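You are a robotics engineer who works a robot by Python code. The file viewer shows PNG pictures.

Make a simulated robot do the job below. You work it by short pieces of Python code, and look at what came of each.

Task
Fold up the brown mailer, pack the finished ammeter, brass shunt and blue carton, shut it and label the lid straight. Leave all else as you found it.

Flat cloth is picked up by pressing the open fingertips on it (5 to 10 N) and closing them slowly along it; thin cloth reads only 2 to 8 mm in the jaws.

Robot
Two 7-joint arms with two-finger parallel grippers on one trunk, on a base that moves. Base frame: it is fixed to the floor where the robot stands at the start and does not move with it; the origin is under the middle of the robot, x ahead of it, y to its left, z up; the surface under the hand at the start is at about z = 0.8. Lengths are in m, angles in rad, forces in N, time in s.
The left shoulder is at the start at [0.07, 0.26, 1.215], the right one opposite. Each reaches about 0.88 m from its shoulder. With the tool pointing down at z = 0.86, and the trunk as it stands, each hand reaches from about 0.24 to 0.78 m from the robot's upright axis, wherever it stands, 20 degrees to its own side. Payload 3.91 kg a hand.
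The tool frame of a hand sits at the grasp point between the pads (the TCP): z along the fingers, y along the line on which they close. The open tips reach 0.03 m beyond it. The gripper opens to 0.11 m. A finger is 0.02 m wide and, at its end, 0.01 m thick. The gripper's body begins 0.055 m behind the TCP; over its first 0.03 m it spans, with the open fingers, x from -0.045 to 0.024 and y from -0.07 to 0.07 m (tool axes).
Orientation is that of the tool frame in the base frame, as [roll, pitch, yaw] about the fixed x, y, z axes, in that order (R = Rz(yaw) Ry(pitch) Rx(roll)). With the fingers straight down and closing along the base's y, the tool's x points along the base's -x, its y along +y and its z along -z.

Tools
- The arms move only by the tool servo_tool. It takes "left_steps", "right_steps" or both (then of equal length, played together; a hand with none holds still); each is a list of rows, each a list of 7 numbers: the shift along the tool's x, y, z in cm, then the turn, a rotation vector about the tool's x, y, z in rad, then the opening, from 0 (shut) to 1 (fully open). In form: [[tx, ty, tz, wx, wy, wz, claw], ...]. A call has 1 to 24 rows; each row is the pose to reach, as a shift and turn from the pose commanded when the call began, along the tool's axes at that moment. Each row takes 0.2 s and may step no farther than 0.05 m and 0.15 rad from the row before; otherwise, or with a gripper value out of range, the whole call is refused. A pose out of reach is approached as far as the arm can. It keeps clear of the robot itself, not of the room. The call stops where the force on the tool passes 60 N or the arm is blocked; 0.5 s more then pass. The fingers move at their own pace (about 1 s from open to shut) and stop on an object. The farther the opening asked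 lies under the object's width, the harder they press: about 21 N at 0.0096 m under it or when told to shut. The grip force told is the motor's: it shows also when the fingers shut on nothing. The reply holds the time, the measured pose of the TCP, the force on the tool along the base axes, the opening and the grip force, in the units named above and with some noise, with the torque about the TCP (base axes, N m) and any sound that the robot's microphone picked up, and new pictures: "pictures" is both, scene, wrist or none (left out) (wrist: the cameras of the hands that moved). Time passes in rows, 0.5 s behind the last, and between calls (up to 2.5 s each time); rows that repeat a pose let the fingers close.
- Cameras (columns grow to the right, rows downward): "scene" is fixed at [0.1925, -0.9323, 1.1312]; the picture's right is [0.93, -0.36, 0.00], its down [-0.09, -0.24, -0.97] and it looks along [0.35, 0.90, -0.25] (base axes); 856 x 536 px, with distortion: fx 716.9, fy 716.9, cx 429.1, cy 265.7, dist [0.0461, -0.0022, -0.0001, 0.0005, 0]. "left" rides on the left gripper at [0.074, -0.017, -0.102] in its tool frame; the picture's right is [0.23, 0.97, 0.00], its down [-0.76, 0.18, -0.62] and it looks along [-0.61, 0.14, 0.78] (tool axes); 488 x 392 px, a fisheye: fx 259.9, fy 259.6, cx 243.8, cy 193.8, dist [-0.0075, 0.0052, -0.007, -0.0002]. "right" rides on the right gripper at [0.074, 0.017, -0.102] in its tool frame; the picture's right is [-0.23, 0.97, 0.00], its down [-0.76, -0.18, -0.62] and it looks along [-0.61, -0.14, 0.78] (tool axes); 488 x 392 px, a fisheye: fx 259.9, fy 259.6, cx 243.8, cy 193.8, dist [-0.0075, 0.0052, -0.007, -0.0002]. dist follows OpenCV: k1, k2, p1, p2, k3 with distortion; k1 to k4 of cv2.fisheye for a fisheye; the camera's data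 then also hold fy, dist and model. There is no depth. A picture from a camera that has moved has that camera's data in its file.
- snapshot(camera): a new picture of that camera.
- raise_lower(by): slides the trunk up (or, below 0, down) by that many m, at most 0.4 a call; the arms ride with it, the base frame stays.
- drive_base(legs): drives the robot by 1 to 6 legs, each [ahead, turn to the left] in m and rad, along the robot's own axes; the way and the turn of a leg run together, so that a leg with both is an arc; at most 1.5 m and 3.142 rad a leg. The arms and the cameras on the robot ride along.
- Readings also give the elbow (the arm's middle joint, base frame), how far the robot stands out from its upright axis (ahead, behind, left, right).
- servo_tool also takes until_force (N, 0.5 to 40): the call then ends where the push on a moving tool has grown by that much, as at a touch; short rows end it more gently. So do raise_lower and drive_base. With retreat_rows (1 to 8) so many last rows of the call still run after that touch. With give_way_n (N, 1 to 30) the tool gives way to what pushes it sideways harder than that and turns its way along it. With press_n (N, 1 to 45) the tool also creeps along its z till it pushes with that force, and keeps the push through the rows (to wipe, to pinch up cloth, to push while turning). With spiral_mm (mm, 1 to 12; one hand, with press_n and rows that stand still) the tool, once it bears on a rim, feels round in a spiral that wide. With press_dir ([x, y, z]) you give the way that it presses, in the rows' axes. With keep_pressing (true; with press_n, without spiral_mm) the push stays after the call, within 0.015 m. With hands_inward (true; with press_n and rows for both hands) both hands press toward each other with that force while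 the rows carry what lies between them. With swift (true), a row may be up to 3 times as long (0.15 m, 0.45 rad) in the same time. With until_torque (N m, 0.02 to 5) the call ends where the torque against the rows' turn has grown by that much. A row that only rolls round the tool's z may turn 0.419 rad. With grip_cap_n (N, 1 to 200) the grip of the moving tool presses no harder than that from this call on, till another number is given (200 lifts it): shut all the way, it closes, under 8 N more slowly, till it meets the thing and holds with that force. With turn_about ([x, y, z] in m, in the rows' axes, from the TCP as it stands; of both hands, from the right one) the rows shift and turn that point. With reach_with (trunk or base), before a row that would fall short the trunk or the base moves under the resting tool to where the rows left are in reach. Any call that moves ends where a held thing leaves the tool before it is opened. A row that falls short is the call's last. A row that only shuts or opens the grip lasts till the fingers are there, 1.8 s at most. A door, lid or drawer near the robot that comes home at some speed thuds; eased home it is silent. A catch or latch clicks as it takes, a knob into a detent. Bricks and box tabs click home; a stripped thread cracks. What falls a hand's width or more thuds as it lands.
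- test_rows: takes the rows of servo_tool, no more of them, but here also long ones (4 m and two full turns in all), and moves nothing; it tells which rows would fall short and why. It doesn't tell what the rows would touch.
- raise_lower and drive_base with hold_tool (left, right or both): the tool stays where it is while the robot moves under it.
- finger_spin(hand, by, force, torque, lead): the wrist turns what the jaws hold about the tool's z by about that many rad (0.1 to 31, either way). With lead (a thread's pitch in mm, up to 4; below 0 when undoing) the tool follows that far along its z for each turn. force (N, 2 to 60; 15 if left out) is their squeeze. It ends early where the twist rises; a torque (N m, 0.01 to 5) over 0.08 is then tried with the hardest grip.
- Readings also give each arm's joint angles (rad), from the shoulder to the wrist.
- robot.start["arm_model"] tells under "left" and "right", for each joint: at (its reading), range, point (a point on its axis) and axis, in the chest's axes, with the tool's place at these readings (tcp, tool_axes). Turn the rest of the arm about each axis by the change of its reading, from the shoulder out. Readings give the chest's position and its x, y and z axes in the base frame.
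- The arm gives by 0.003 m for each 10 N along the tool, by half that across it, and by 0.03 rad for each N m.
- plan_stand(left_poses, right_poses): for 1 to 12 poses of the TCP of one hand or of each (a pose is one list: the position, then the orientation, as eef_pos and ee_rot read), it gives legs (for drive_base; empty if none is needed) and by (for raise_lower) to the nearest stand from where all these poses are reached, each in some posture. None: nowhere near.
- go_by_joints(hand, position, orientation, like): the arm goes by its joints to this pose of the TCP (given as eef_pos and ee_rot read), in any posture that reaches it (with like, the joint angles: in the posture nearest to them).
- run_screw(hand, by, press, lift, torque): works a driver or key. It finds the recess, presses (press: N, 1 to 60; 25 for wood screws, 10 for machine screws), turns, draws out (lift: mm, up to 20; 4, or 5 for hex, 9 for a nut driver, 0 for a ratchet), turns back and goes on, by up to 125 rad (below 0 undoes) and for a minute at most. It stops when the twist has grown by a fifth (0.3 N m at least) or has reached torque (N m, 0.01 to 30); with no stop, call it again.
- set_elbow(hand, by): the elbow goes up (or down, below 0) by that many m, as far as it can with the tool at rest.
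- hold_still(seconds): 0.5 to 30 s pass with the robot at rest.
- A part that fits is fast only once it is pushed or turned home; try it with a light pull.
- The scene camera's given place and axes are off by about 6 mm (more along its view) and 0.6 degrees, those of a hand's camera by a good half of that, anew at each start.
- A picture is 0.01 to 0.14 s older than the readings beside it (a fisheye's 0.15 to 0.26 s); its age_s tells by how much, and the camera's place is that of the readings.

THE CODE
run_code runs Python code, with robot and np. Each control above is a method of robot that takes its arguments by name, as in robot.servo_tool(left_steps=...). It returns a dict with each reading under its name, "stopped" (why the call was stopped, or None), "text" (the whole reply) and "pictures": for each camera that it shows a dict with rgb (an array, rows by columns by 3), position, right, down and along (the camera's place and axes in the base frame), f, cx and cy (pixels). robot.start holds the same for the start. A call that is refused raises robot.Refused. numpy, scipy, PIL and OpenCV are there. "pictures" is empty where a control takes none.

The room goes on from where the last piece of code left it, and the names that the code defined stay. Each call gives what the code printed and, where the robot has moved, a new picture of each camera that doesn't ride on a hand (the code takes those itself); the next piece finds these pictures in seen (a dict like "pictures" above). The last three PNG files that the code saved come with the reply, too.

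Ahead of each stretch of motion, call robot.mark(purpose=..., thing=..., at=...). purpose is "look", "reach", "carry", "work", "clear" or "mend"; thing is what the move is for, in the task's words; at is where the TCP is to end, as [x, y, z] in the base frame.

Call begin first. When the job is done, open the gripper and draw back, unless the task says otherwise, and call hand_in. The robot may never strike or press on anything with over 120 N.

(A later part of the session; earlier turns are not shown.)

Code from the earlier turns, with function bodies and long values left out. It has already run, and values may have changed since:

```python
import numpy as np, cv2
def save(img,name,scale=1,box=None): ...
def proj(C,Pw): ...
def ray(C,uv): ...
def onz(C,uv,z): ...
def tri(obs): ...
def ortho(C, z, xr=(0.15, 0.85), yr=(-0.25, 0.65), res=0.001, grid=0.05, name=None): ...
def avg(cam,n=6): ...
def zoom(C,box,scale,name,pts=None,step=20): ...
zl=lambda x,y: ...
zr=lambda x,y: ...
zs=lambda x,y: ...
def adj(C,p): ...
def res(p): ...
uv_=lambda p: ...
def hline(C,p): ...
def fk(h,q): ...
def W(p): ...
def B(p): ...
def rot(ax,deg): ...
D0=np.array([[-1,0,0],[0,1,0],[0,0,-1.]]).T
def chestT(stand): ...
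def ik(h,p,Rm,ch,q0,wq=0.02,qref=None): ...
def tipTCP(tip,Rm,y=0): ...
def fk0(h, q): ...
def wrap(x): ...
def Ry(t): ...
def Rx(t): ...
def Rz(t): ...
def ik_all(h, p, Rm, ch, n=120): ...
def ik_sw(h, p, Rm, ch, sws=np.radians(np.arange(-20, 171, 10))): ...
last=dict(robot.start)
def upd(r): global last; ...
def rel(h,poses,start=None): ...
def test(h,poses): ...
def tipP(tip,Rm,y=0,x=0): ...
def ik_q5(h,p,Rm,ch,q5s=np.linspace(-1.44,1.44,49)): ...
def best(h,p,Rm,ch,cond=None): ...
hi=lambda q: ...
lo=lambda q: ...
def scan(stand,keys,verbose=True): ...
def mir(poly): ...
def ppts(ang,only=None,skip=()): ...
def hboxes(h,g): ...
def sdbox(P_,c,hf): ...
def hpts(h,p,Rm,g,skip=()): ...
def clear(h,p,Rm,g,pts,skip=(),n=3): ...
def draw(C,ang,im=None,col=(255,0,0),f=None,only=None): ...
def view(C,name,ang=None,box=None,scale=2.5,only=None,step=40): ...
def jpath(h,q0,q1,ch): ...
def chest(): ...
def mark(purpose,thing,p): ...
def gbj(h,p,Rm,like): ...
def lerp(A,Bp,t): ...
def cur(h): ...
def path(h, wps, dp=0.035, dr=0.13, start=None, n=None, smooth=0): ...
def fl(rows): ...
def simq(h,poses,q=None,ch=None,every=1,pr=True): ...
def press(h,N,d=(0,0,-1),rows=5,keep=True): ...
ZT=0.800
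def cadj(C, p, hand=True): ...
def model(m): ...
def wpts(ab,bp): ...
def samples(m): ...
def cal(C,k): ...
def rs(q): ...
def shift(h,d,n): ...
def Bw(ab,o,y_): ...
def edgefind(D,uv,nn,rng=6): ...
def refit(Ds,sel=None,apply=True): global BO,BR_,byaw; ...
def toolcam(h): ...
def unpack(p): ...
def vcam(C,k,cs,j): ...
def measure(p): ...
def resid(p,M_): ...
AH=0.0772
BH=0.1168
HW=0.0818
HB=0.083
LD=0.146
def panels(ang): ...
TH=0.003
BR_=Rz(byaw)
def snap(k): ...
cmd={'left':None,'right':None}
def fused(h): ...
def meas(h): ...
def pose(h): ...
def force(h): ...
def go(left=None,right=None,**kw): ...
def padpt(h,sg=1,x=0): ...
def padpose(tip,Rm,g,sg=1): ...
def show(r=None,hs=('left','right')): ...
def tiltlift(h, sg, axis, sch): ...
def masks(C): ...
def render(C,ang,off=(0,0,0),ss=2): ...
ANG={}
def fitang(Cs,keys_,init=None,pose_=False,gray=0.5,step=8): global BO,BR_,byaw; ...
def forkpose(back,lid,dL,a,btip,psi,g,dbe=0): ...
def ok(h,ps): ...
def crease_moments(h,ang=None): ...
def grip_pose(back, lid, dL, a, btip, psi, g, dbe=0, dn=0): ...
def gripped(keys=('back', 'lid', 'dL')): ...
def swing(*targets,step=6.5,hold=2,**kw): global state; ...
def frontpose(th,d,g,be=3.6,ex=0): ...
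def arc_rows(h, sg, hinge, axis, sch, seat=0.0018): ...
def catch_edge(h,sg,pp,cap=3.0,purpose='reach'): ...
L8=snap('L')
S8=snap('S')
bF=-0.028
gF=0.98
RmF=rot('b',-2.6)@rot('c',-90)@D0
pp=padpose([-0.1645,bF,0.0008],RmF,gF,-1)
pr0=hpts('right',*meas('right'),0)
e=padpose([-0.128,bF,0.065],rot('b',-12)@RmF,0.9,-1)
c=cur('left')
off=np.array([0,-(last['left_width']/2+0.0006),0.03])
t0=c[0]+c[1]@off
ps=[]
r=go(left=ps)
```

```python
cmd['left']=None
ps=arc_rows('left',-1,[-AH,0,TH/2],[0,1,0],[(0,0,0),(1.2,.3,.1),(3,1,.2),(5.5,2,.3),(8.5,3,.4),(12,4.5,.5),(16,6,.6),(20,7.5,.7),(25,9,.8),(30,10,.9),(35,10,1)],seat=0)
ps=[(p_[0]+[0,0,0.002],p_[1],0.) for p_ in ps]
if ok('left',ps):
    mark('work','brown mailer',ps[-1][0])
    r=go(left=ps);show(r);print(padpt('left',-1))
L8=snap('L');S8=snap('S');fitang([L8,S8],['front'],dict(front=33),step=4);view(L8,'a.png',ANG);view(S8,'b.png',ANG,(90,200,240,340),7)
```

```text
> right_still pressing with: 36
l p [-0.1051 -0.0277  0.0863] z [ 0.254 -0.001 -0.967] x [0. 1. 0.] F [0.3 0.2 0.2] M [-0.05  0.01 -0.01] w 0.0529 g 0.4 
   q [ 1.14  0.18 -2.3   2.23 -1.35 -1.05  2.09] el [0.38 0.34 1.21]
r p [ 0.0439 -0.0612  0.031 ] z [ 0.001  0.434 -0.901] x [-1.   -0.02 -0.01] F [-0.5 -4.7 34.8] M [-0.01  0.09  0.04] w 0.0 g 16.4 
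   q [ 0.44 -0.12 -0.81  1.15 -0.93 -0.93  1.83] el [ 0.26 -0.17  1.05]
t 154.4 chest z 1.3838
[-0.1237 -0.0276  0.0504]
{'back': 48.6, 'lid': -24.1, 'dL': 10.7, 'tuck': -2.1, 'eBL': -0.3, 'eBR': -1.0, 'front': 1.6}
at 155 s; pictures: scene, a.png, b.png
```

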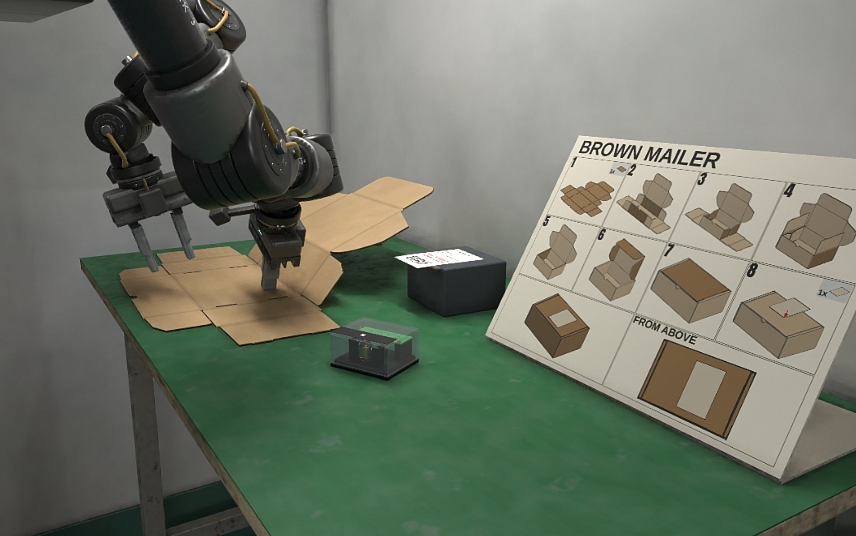

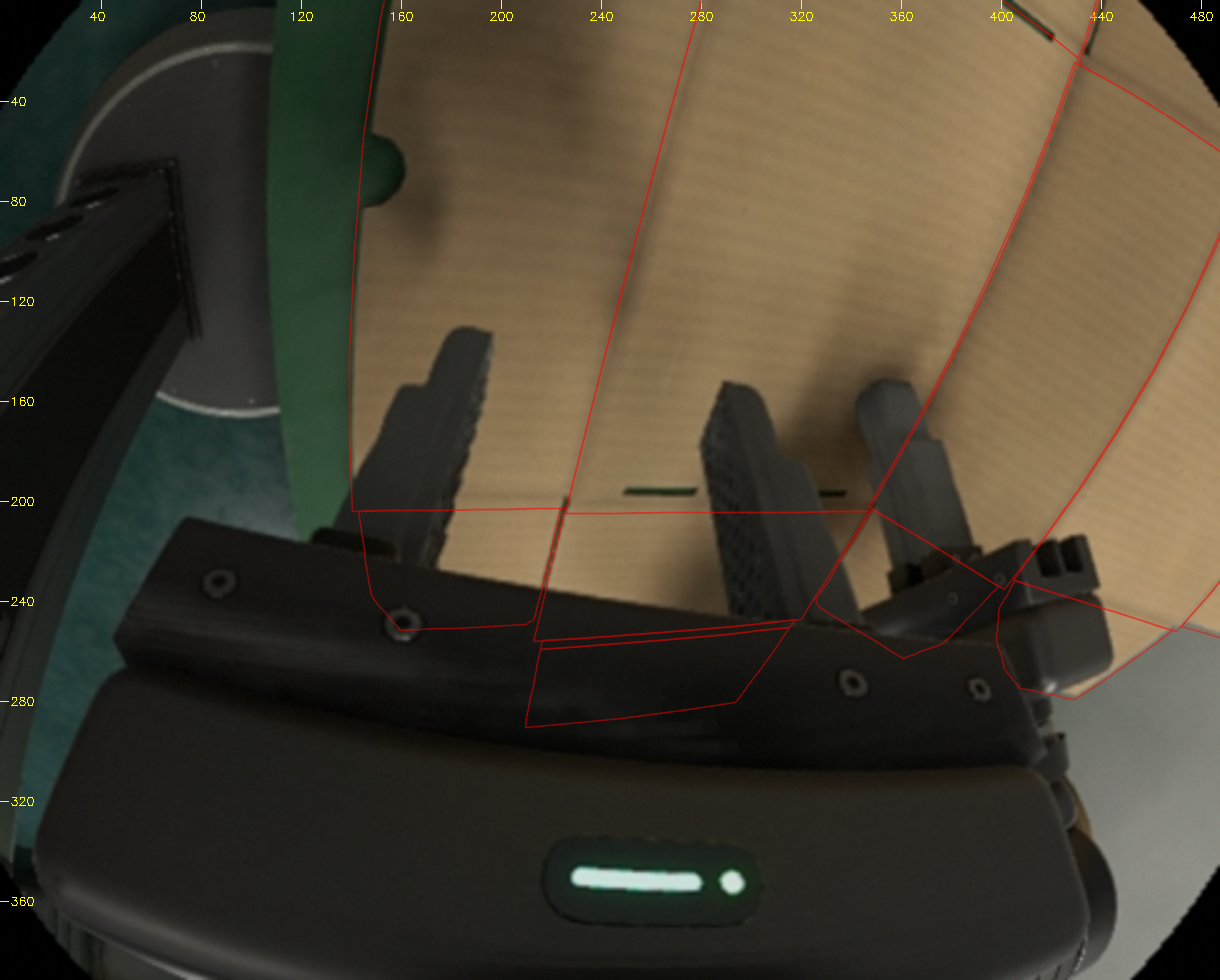

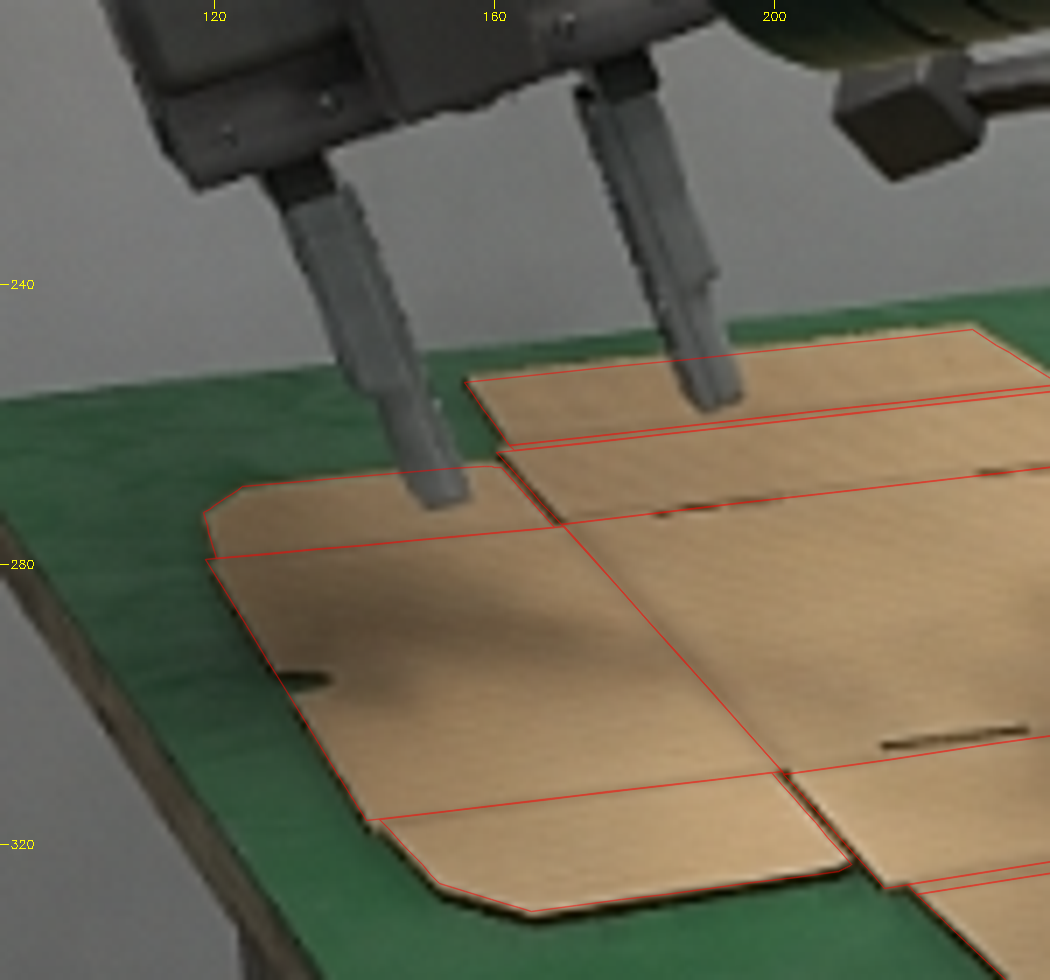

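```python
gF=0.9;RmF=rot('b',-4)@rot('c',-90)@D0
pp=padpose([-0.1635,bF,0.0008],RmF,gF,-1);cmd['left']=None
c=cur('left');ps=path('left',[(pp[0]+[0,0,0.025],RmF,gF),(pp[0]+[0,0,0.008],RmF,gF)],start=(c[0],c[1],0.3),dp=0.02)
if ok('left',ps):
    mark('mend','brown mailer',pp[0])
    r=go(left=ps,grip_cap_n=200);print(padpt('left',-1),last['left_width'])
    if last['left_width']>0.09: r=catch_edge('left',-1,pp,5,'mend')
if r:
    cmd['left']=None;c=cur('left');mark('work','brown mailer',c[0]+[0,0,0.004])
    r=go(left=[(c[0]+[0,0,-0.001],c[1],0.),(c[0]+[0,0,-0.0022],c[1],0.)]);print(padpt('left',-1),force('left').round(1),last['left_width'],last['clock'])
    cmd['left']=None;c=cur('left')
    r=go(left=[(c[0]+[0,0,0.0015],c[1],0.),(c[0]+[0,0,0.003],c[1],0.),(c[0]+[0,0,0.0045],c[1],0.)]);print(padpt('left',-1),force('left').round(1),last['left_width'],last['clock'])
    L8=snap('L');S8=snap('S');view(L8,'a.png',dict(ANG,front=0),(100,60,260,220),6);view(S8,'b.png',dict(ANG,front=0),(100,250,220,340),9)
```

```text
[-0.1633 -0.0285  0.0094] 0.0995
down True [-0.1635 -0.0278  0.0004] [0.7 0.2 2.1]
  > right_still pressing with: 36
l p [-0.1196 -0.0271  0.0333] z [ 0.058 -0.003 -0.998] x [ 0.  1. -0.] F [-7.5 -0.7 -0.2] M [0.02 0.2  0.05] w 0.0814 g 3.8 
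   q [ 1.04  0.35 -2.19  2.04 -1.02 -0.85  1.52] el [0.34 0.39 1.18]
t 165.3 chest z 1.3827
[-0.1591 -0.0271  0.001 ]
[-0.1595 -0.0273  0.0008] [-7.7 -0.1  0.9] 0.0814 166.0
[-0.1592 -0.0271  0.004 ] [-7.4 -1.3 -0.8] 0.0813 167.1
at 167 s; pictures: scene, a.png, b.png
```

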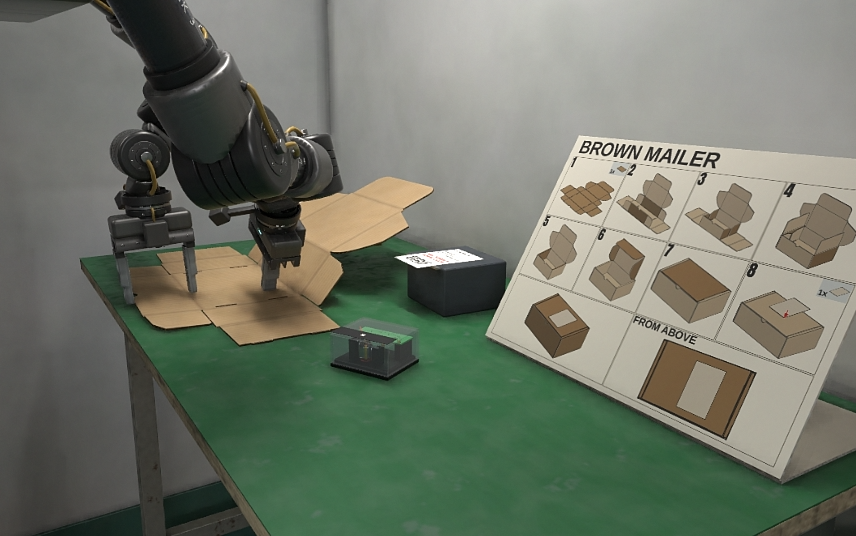

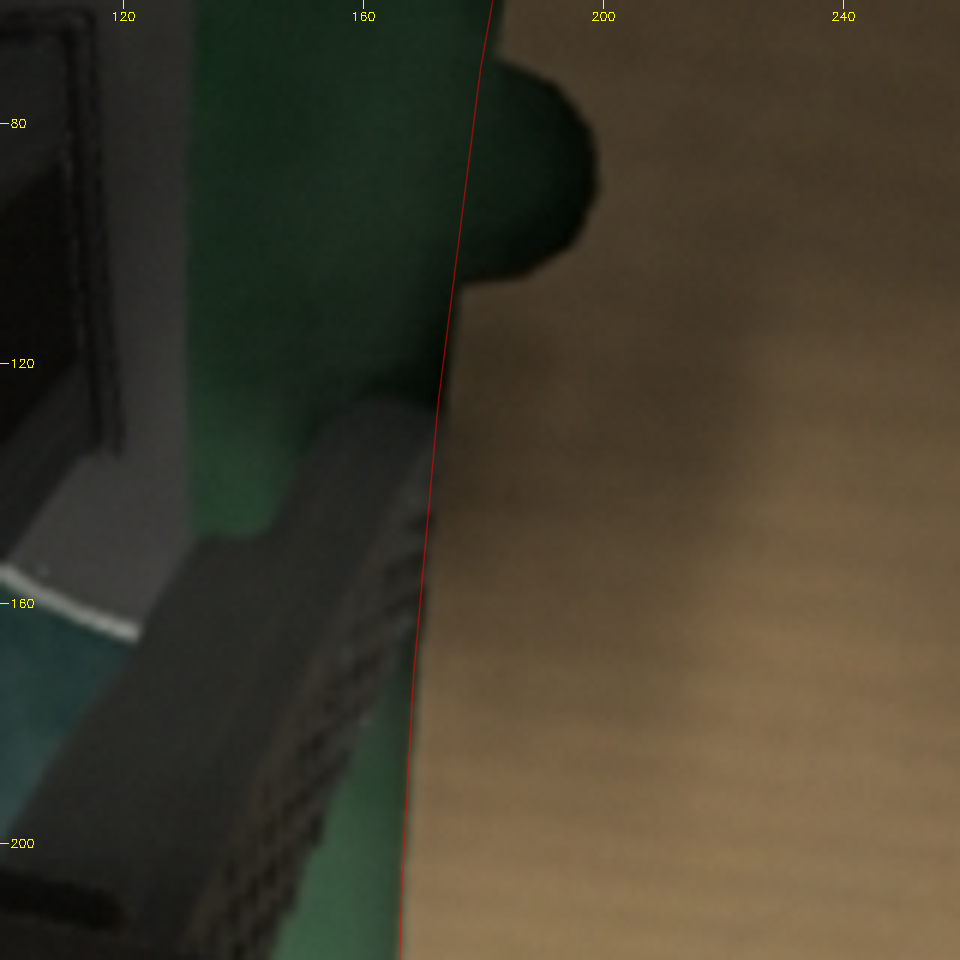

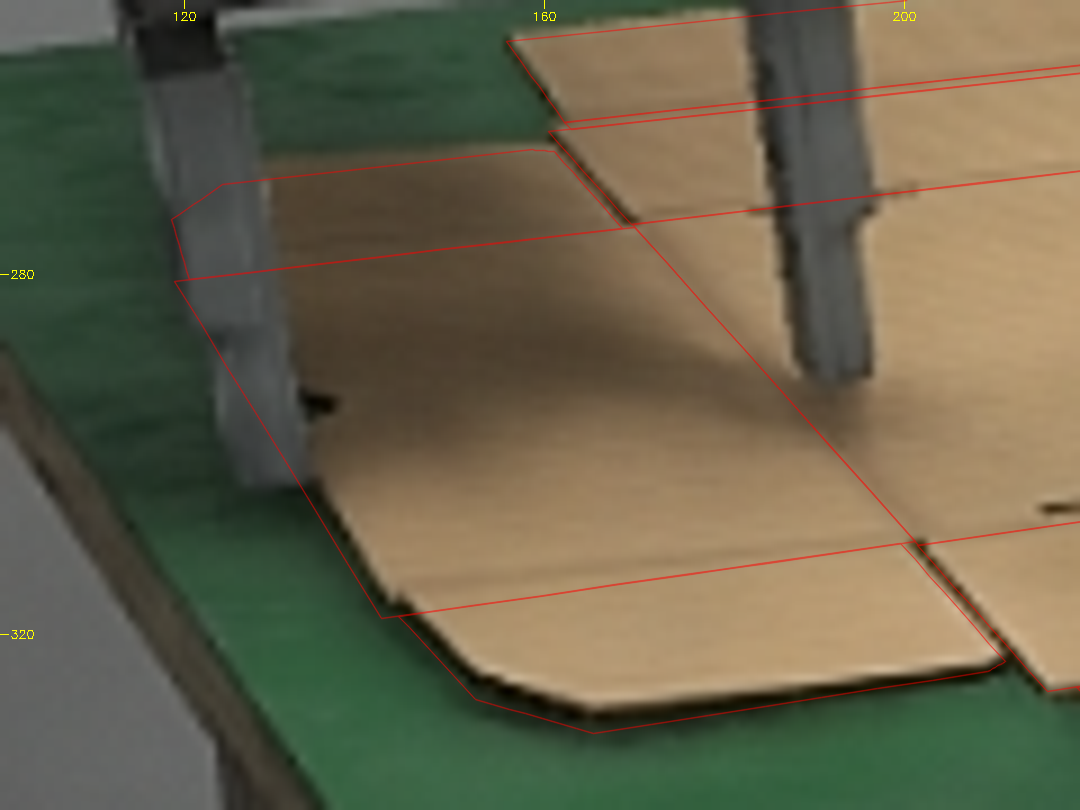

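```python
for dth in(3,3.5,4,4.5,5):
    cmd['left']=None
    ps=arc_rows('left',-1,[-AH,0,TH/2],[0,1,0],[(dth/3,0,.1),(2*dth/3,0,.2),(dth,0,.3)],seat=0)
    r=go(left=ps);t=padpt('left',-1)
    print(t,'th %.1f'%np.degrees(np.arctan2(t[2],-AH-t[0])),force('left').round(1),(BR_.T@last['left_moment']).round(2),last['left_width'],last['clock'])
    if force('left')[0]>-3: break
L8=snap('L');S8=snap('S');fitang([L8,S8],['front'],dict(front=15),step=4);view(L8,'a.png',ANG,(100,60,260,220),6);view(S8,'b.png',ANG,(100,230,220,340),9)
```

```text
[-0.1591 -0.0277  0.0076] th 5.3 [-8.9  0.5 -0.9] [0.03 0.22 0.  ] 0.0816 170.2
[-0.1576 -0.0278  0.0135] th 9.5 [-7.9 -0.2 -1. ] [0.01 0.2  0.02] 0.0815 171.3
[-0.1372 -0.0278  0.0202] th 18.6 [-0.6  0.3 -1.3] [ 0.01 -0.    0.  ] 0.0528 173.4
{'back': 48.6, 'lid': -24.1, 'dL': 10.7, 'tuck': -2.1, 'eBL': -0.3, 'eBR': -1.0, 'front': 0.9}
at 174 s; pictures: scene, a.png, b.png
```

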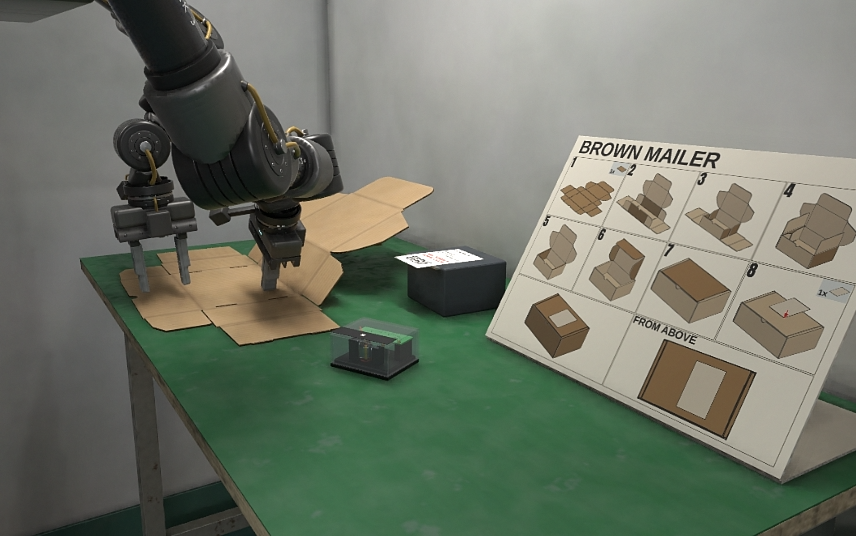

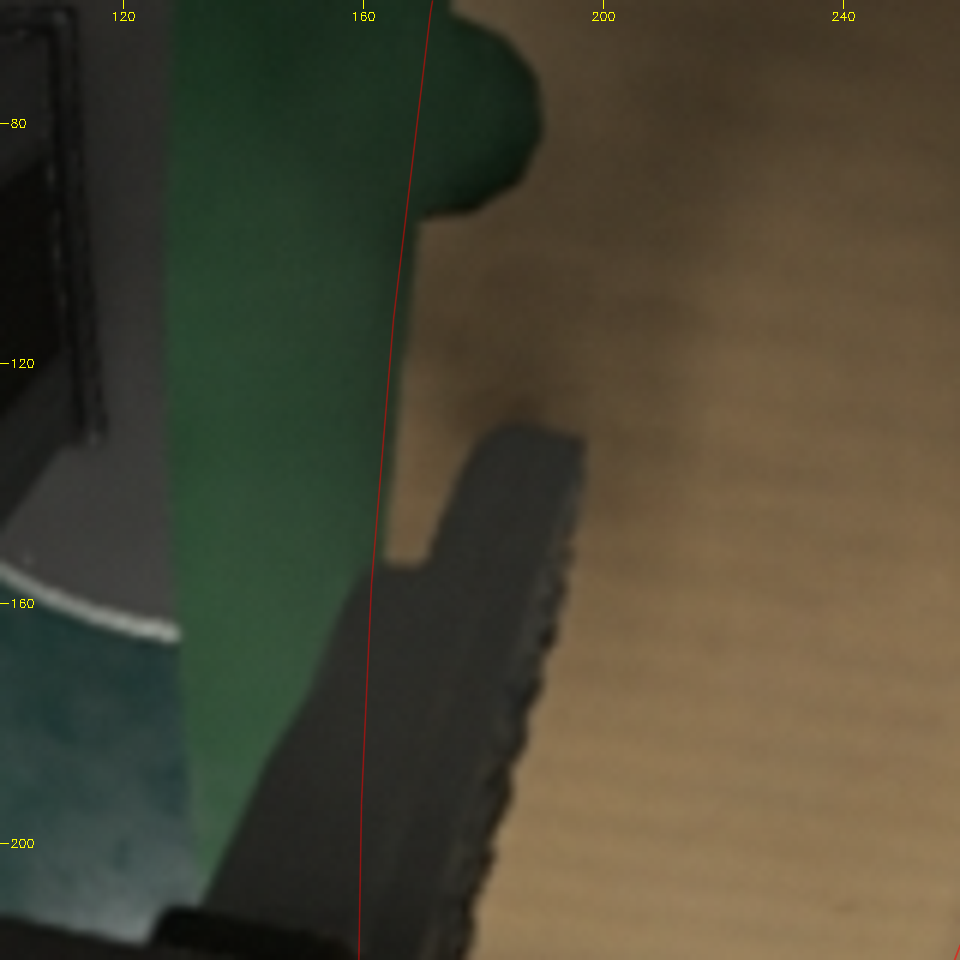

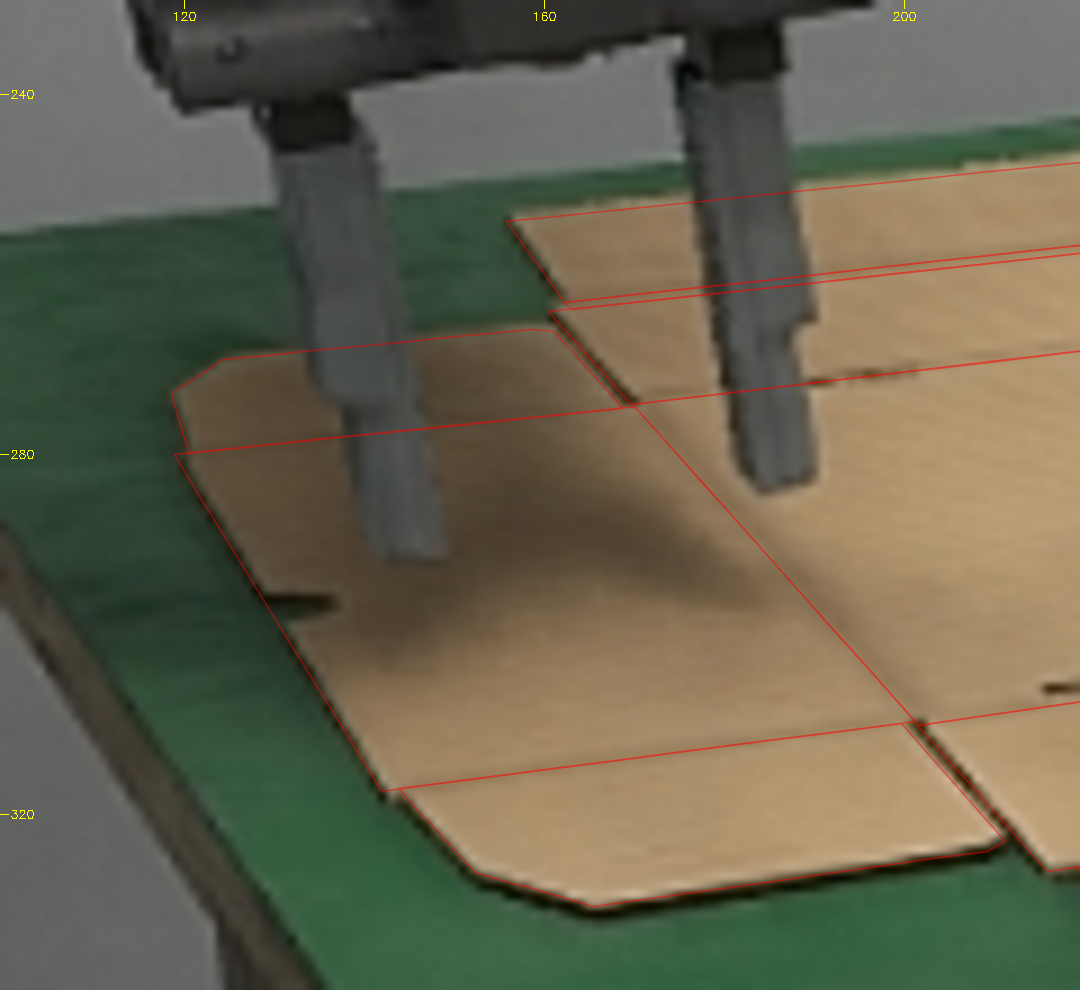

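```python
gF=1.0;RmF=rot('b',-5.2)@rot('c',-90)@D0
pp=padpose([-0.1635,bF,0.001],RmF,gF,-1);cmd['left']=None
c=cur('left');ps=path('left',[(pp[0]+[0,0,0.016],RmF,gF),(pp[0]+[0,0,0.008],RmF,gF)],start=(c[0],c[1],0.2),dp=0.02)
r=None
if ok('left',ps):
    mark('mend','brown mailer',pp[0])
    r=go(left=ps+[ps[-1]],grip_cap_n=200);print(padpt('left',-1),last['left_width'])
    press('right',45,rows=2)
    r=catch_edge('left',-1,pp,12.5,'mend') if last['left_width']>0.1 else None
    print(padpt('left',1),force('right'))
```

```text
[-0.1644 -0.0268  0.0092] 0.1097
down True [-0.163  -0.0284  0.0007] [0.5 0.4 1.4]
  > right_still pressing with: 45
l p [-0.1225 -0.0267  0.0353] z [ 0.055 -0.    -0.998] x [ 0.  1. -0.] F [-22.    0.9   0.1] M [ 0.04  0.68 -0.14] w 0.0731 g 11.3 
   q [ 1.03  0.35 -2.17  2.04 -1.05 -0.85  1.53] el [0.34 0.39 1.18]
t 185.8 chest z 1.3829
[-0.1579 -0.0266  0.0033]
[-0.0837 -0.0268  0.0074] [ 0.22744304 -5.60430813 44.4       ]
at 186 s; pictures: scene
```

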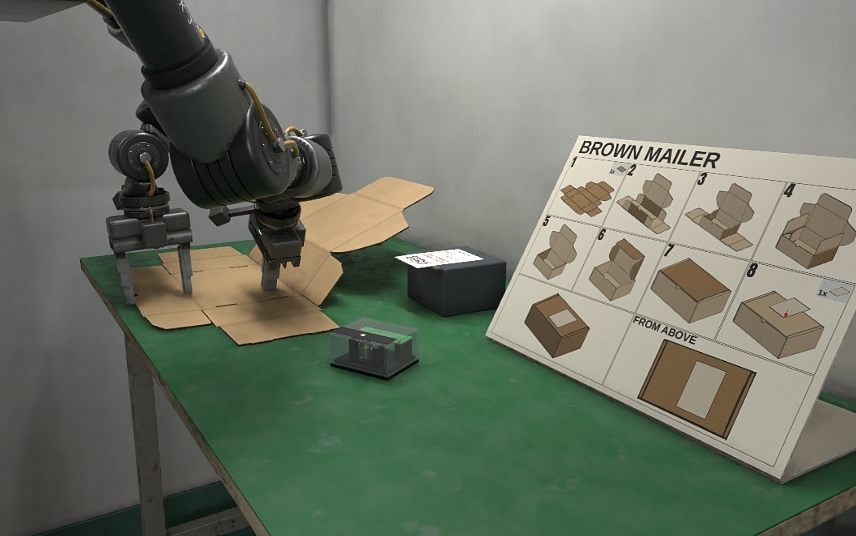

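```python
import inspect
print(ANG, AH,BH,HW,HB,LD,TH,ZT)
L=snap('L');S=snap('S');R=snap('R')
save(L['rgb'],'L.png') if False else None
```

```text
{'back': 48.6, 'lid': -24.1, 'dL': 10.7, 'tuck': -2.1, 'eBL': -0.3, 'eBR': -1.0, 'front': 0.9} 0.0772 0.1168 0.0818 0.083 0.146 0.003 0.8
at 188 s; pictures: none, as the robot has not moved
```

```python
view(L,'L.png',ANG,scale=2.2)
view(S,'S.png',ANG,box=(100,100,600,450),scale=2.2)
view(R,'R.png',ANG,scale=2.2)
show(None)
```

```text
l p [-0.1225 -0.0267  0.0353] z [ 0.055 -0.    -0.998] x [ 0.  1. -0.] F [-22.    0.9   0.1] M [ 0.04  0.68 -0.14] w 0.0731 g 11.3 
   q [ 1.03  0.35 -2.17  2.04 -1.05 -0.85  1.53] el [0.34 0.39 1.18]
r p [ 0.0432 -0.0602  0.0306] z [ 0.008  0.437 -0.899] x [-1.   -0.01 -0.02] F [ 0.2 -5.6 44.4] M [0.08 0.14 0.02] w 0.0 g 16.2 
   q [ 0.44 -0.12 -0.81  1.14 -0.92 -0.92  1.82] el [ 0.26 -0.17  1.05]
t 185.8 chest z 1.3829
at 190 s; pictures: L.png, S.png, R.png
```

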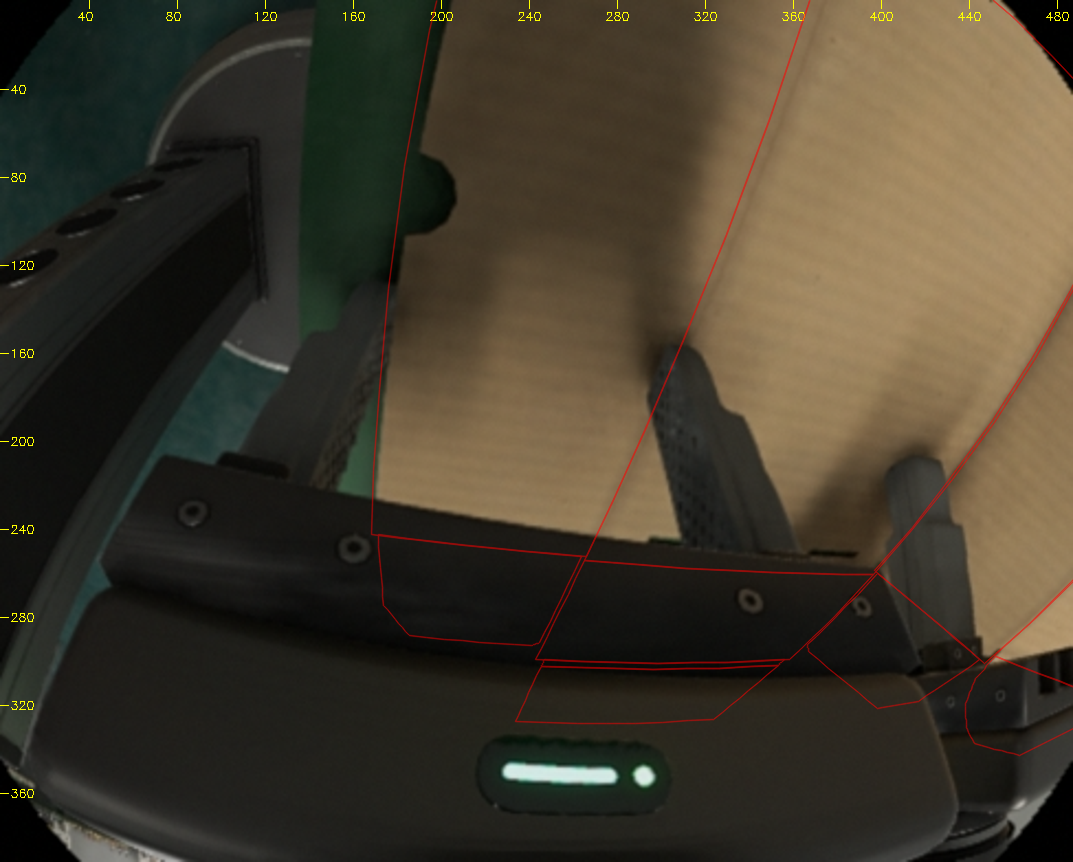

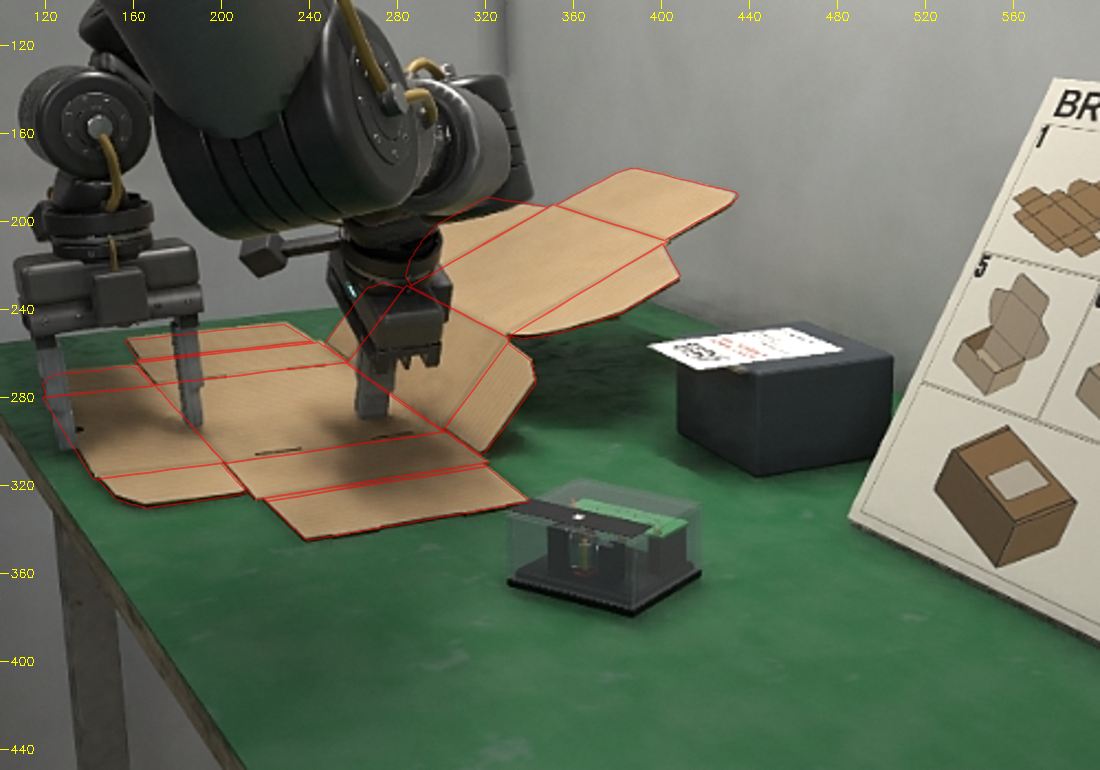

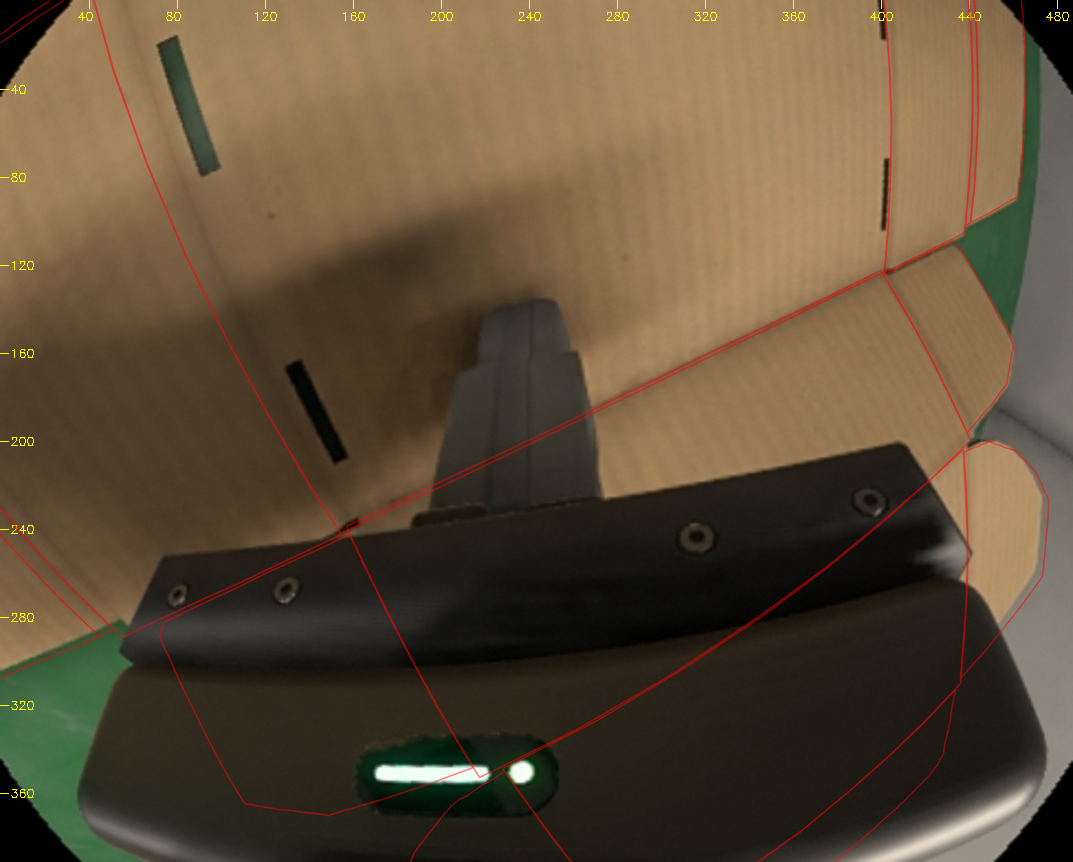

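```python
cmd['left']=None
sch=[(t,0,0) for t in (2,5,9,14,19,24,29,34,39,44,49,53,56)]
ps=arc_rows('left',-1,[-AH,0,TH/2],[0,1,0],sch,seat=0)
def hh(pl,pr):
    # clearance between the two hands
    P=hpts('left',*pl);Q=(P-pr[0])@pr[1]
    d1=min((float(sdbox(Q,c,hf).min()),n) for n,(c,hf) in hboxes('right',pr[2]).items())
    P=hpts('right',*pr);Q=(P-pl[0])@pl[1]
    d2=min((float(sdbox(Q,c,hf).min()),n) for n,(c,hf) in hboxes('left',pl[2]).items())
    return round(min(d1[0],d2[0]),4),'R:'+d1[1],'L:'+d2[1]
print([hh((p[0],p[1],0.66),cur('right')) for p in ps[::4]], ps[-1][0])
if ok('left',ps):
    mark('work','brown mailer',ps[-1][0])
    r=go(left=ps);show(r);print(padpt('left',-1))
    L=snap('L');S=snap('S')
    fitang([S],['front'],{'front':45})
    view(L,'L.png',ANG,scale=2)
    view(S,'S.png',ANG,box=(100,100,500,400),scale=2.5)
```

```text
[(0.0194, 'R:cam', 'L:body'), (0.0193, 'R:cam', 'L:body'), (0.0177, 'R:cam', 'L:aux'), (0.0107, 'R:cam', 'L:aux')] [-0.08543914 -0.02669699  0.10140815]
  > right_still pressing with: 45
l p [-0.0763 -0.0282  0.1027] z [ 0.091  0.    -0.996] x [0. 1. 0.] F [-0.4 -0.   0. ] M [ 0.01 -0.01 -0.02] w 0.0001 g 2.7 
   q [ 1.2   0.33 -2.11  2.18 -1.23 -0.74  1.74] el [0.37 0.39 1.24]
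r p [ 0.0431 -0.0603  0.0307] z [ 0.005  0.437 -0.899] x [-1.   -0.02 -0.01] F [-0.5 -5.6 43.5] M [0.06 0.18 0.04] w 0.0 g 16.5 
   q [ 0.44 -0.12 -0.81  1.15 -0.92 -0.92  1.82] el [ 0.26 -0.17  1.05]
t 195.4 chest z 1.3833
[-0.0742 -0.0282  0.0728]
{'back': 48.6, 'lid': -24.1, 'dL': 10.7, 'tuck': -2.1, 'eBL': -0.3, 'eBR': -1.0, 'front': 2.2}
at 195 s; pictures: scene, L.png, S.png
```

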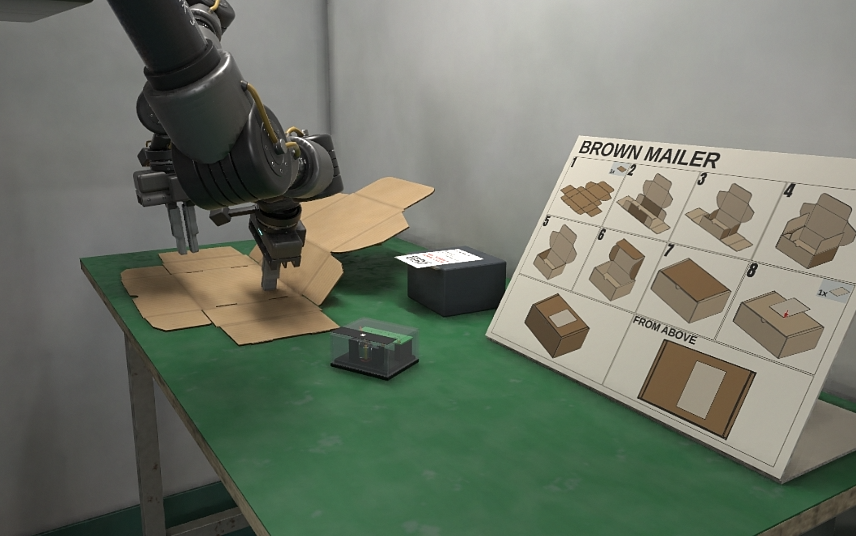

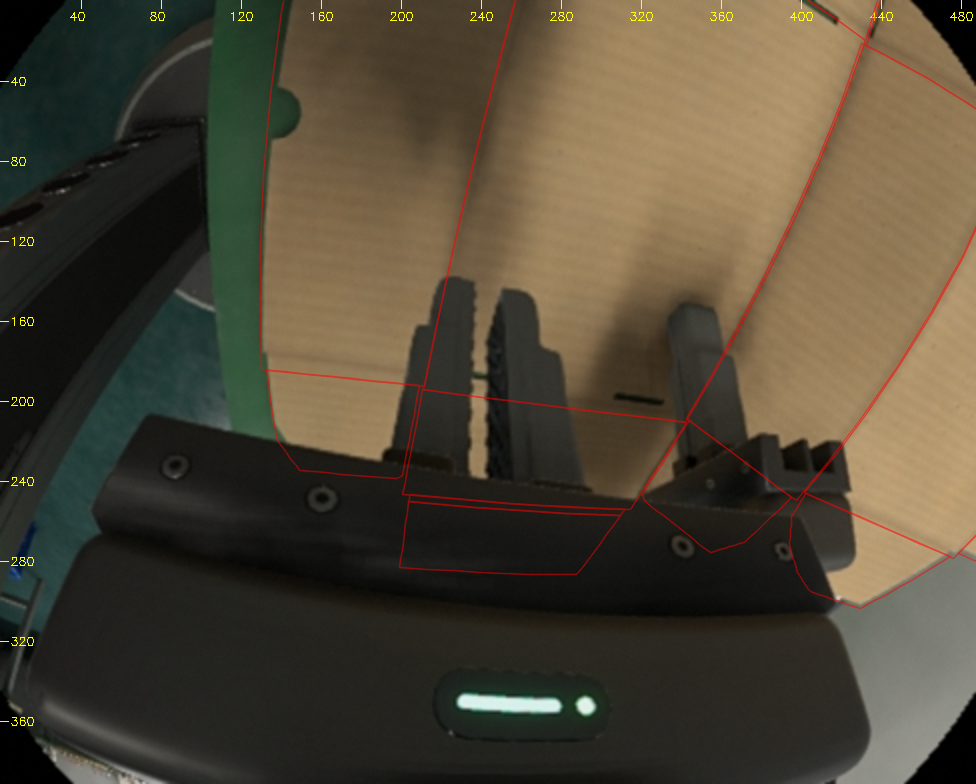

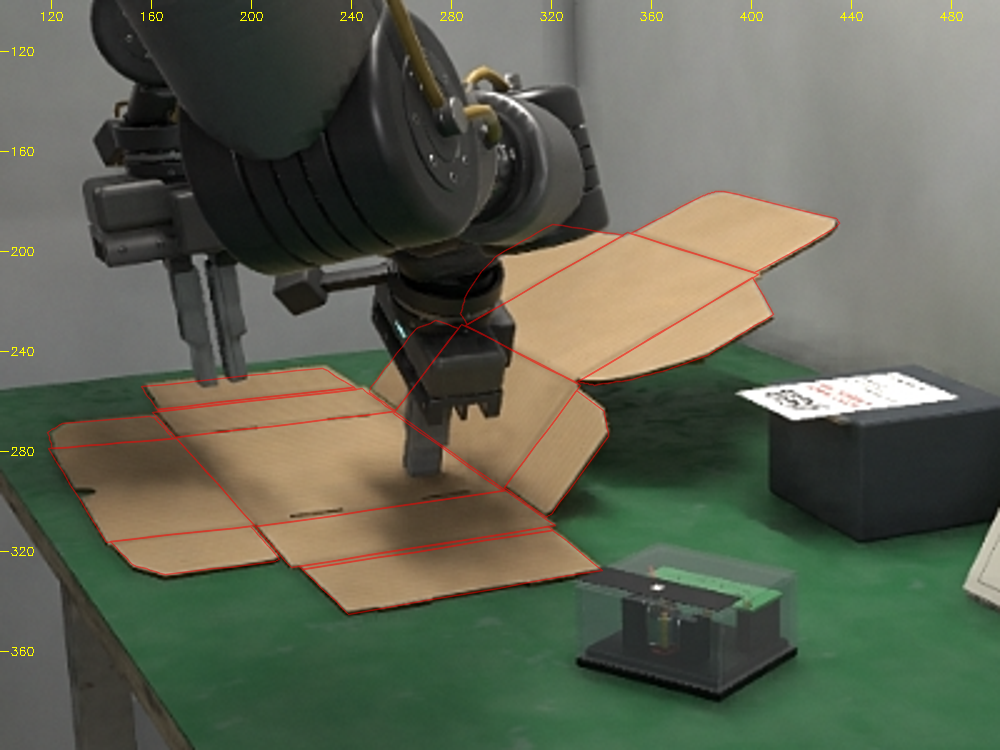

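```python
L=snap('L');S=snap('S');R=snap('R')
zoom(S,(110,250,230,340),9,'S.png',step=10)
view(L,'L.png',ANG,box=(100,0,260,240),scale=4,step=20)
print(bF)
```

```text
-0.028
at 195 s; pictures: S.png, L.png
```

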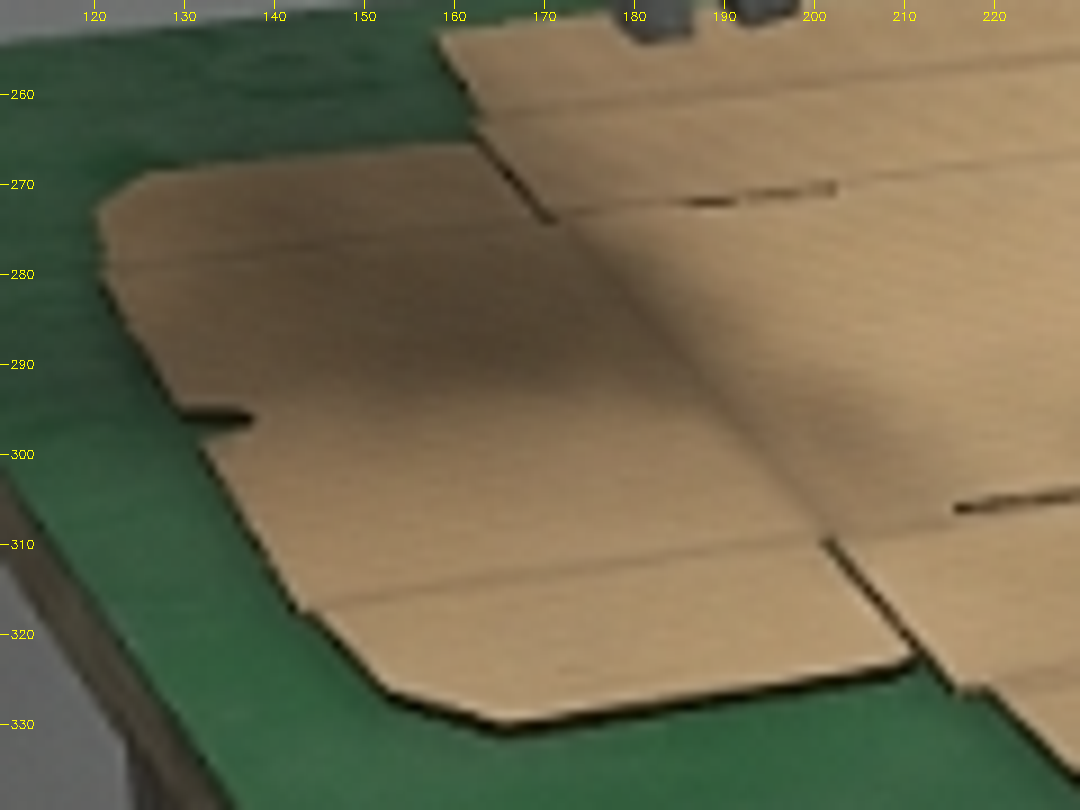

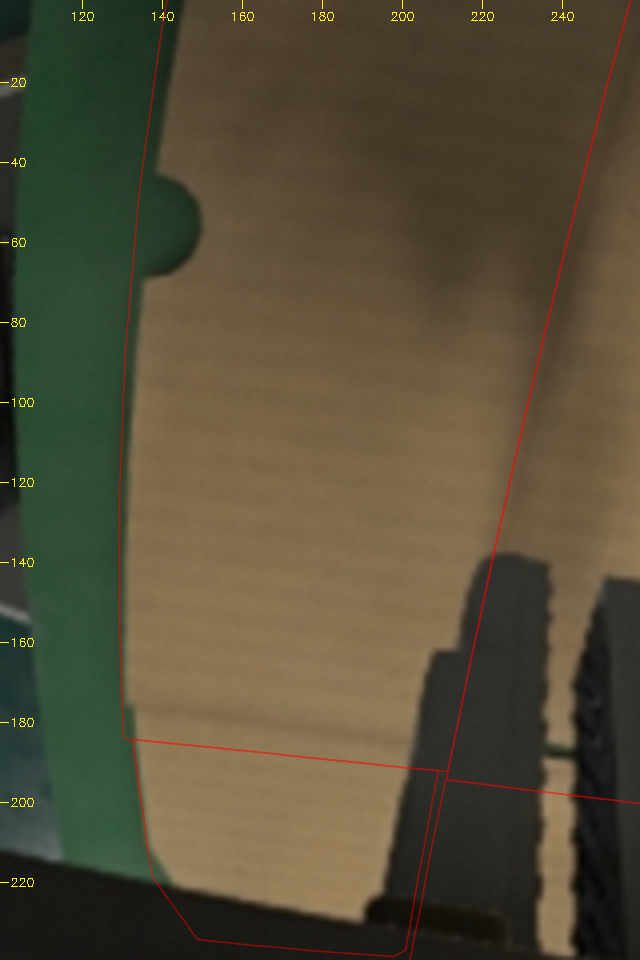

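```python
upd(robot.hold_still(seconds=0.5))
L=snap('L');S=snap('S');R=snap('R')
refit([L,S,R],lambda ab:np.abs(ab[:,0])<0.078,apply=False)
refit([L],lambda ab:ab[:,0]<0.078,apply=False)
refit([S],lambda ab:np.abs(ab[:,0])<0.078,apply=False)
refit([R],lambda ab:np.abs(ab[:,0])<0.078,apply=False)
view(L,'L.png',ANG,scale=2.2)
view(S,'S.png',ANG,box=(110,240,350,360),scale=4.5,step=20)
show(None)
```

```text
refit [52, 33] cost 34.4 shift [0.0016 0.0013] yaw -0.32
refit [13] cost 1.0 shift [0.0027 0.0001] yaw -0.70
refit [51] cost 1.3 shift [0.0023 0.0026] yaw -0.40
refit [34] cost 14.8 shift [-0.0007 -0.0014] yaw -0.80
l p [-0.0761 -0.0285  0.1031] z [ 0.088 -0.001 -0.996] x [ 0.  1. -0.] F [-0.4  0.3  0. ] M [-0.   -0.01  0.02] w 0.0001 g 2.4 
   q [ 1.2   0.33 -2.11  2.18 -1.22 -0.74  1.74] el [0.38 0.39 1.24]
r p [ 0.0431 -0.0603  0.0307] z [ 0.005  0.438 -0.899] x [-1.   -0.02 -0.01] F [-2.2 -5.  44.7] M [0.11 0.19 0.02] w 0.0 g 16.3 
   q [ 0.44 -0.12 -0.81  1.15 -0.92 -0.92  1.82] el [ 0.26 -0.17  1.05]
t 195.9 chest z 1.3833
at 196 s; pictures: scene, L.png, S.png
```

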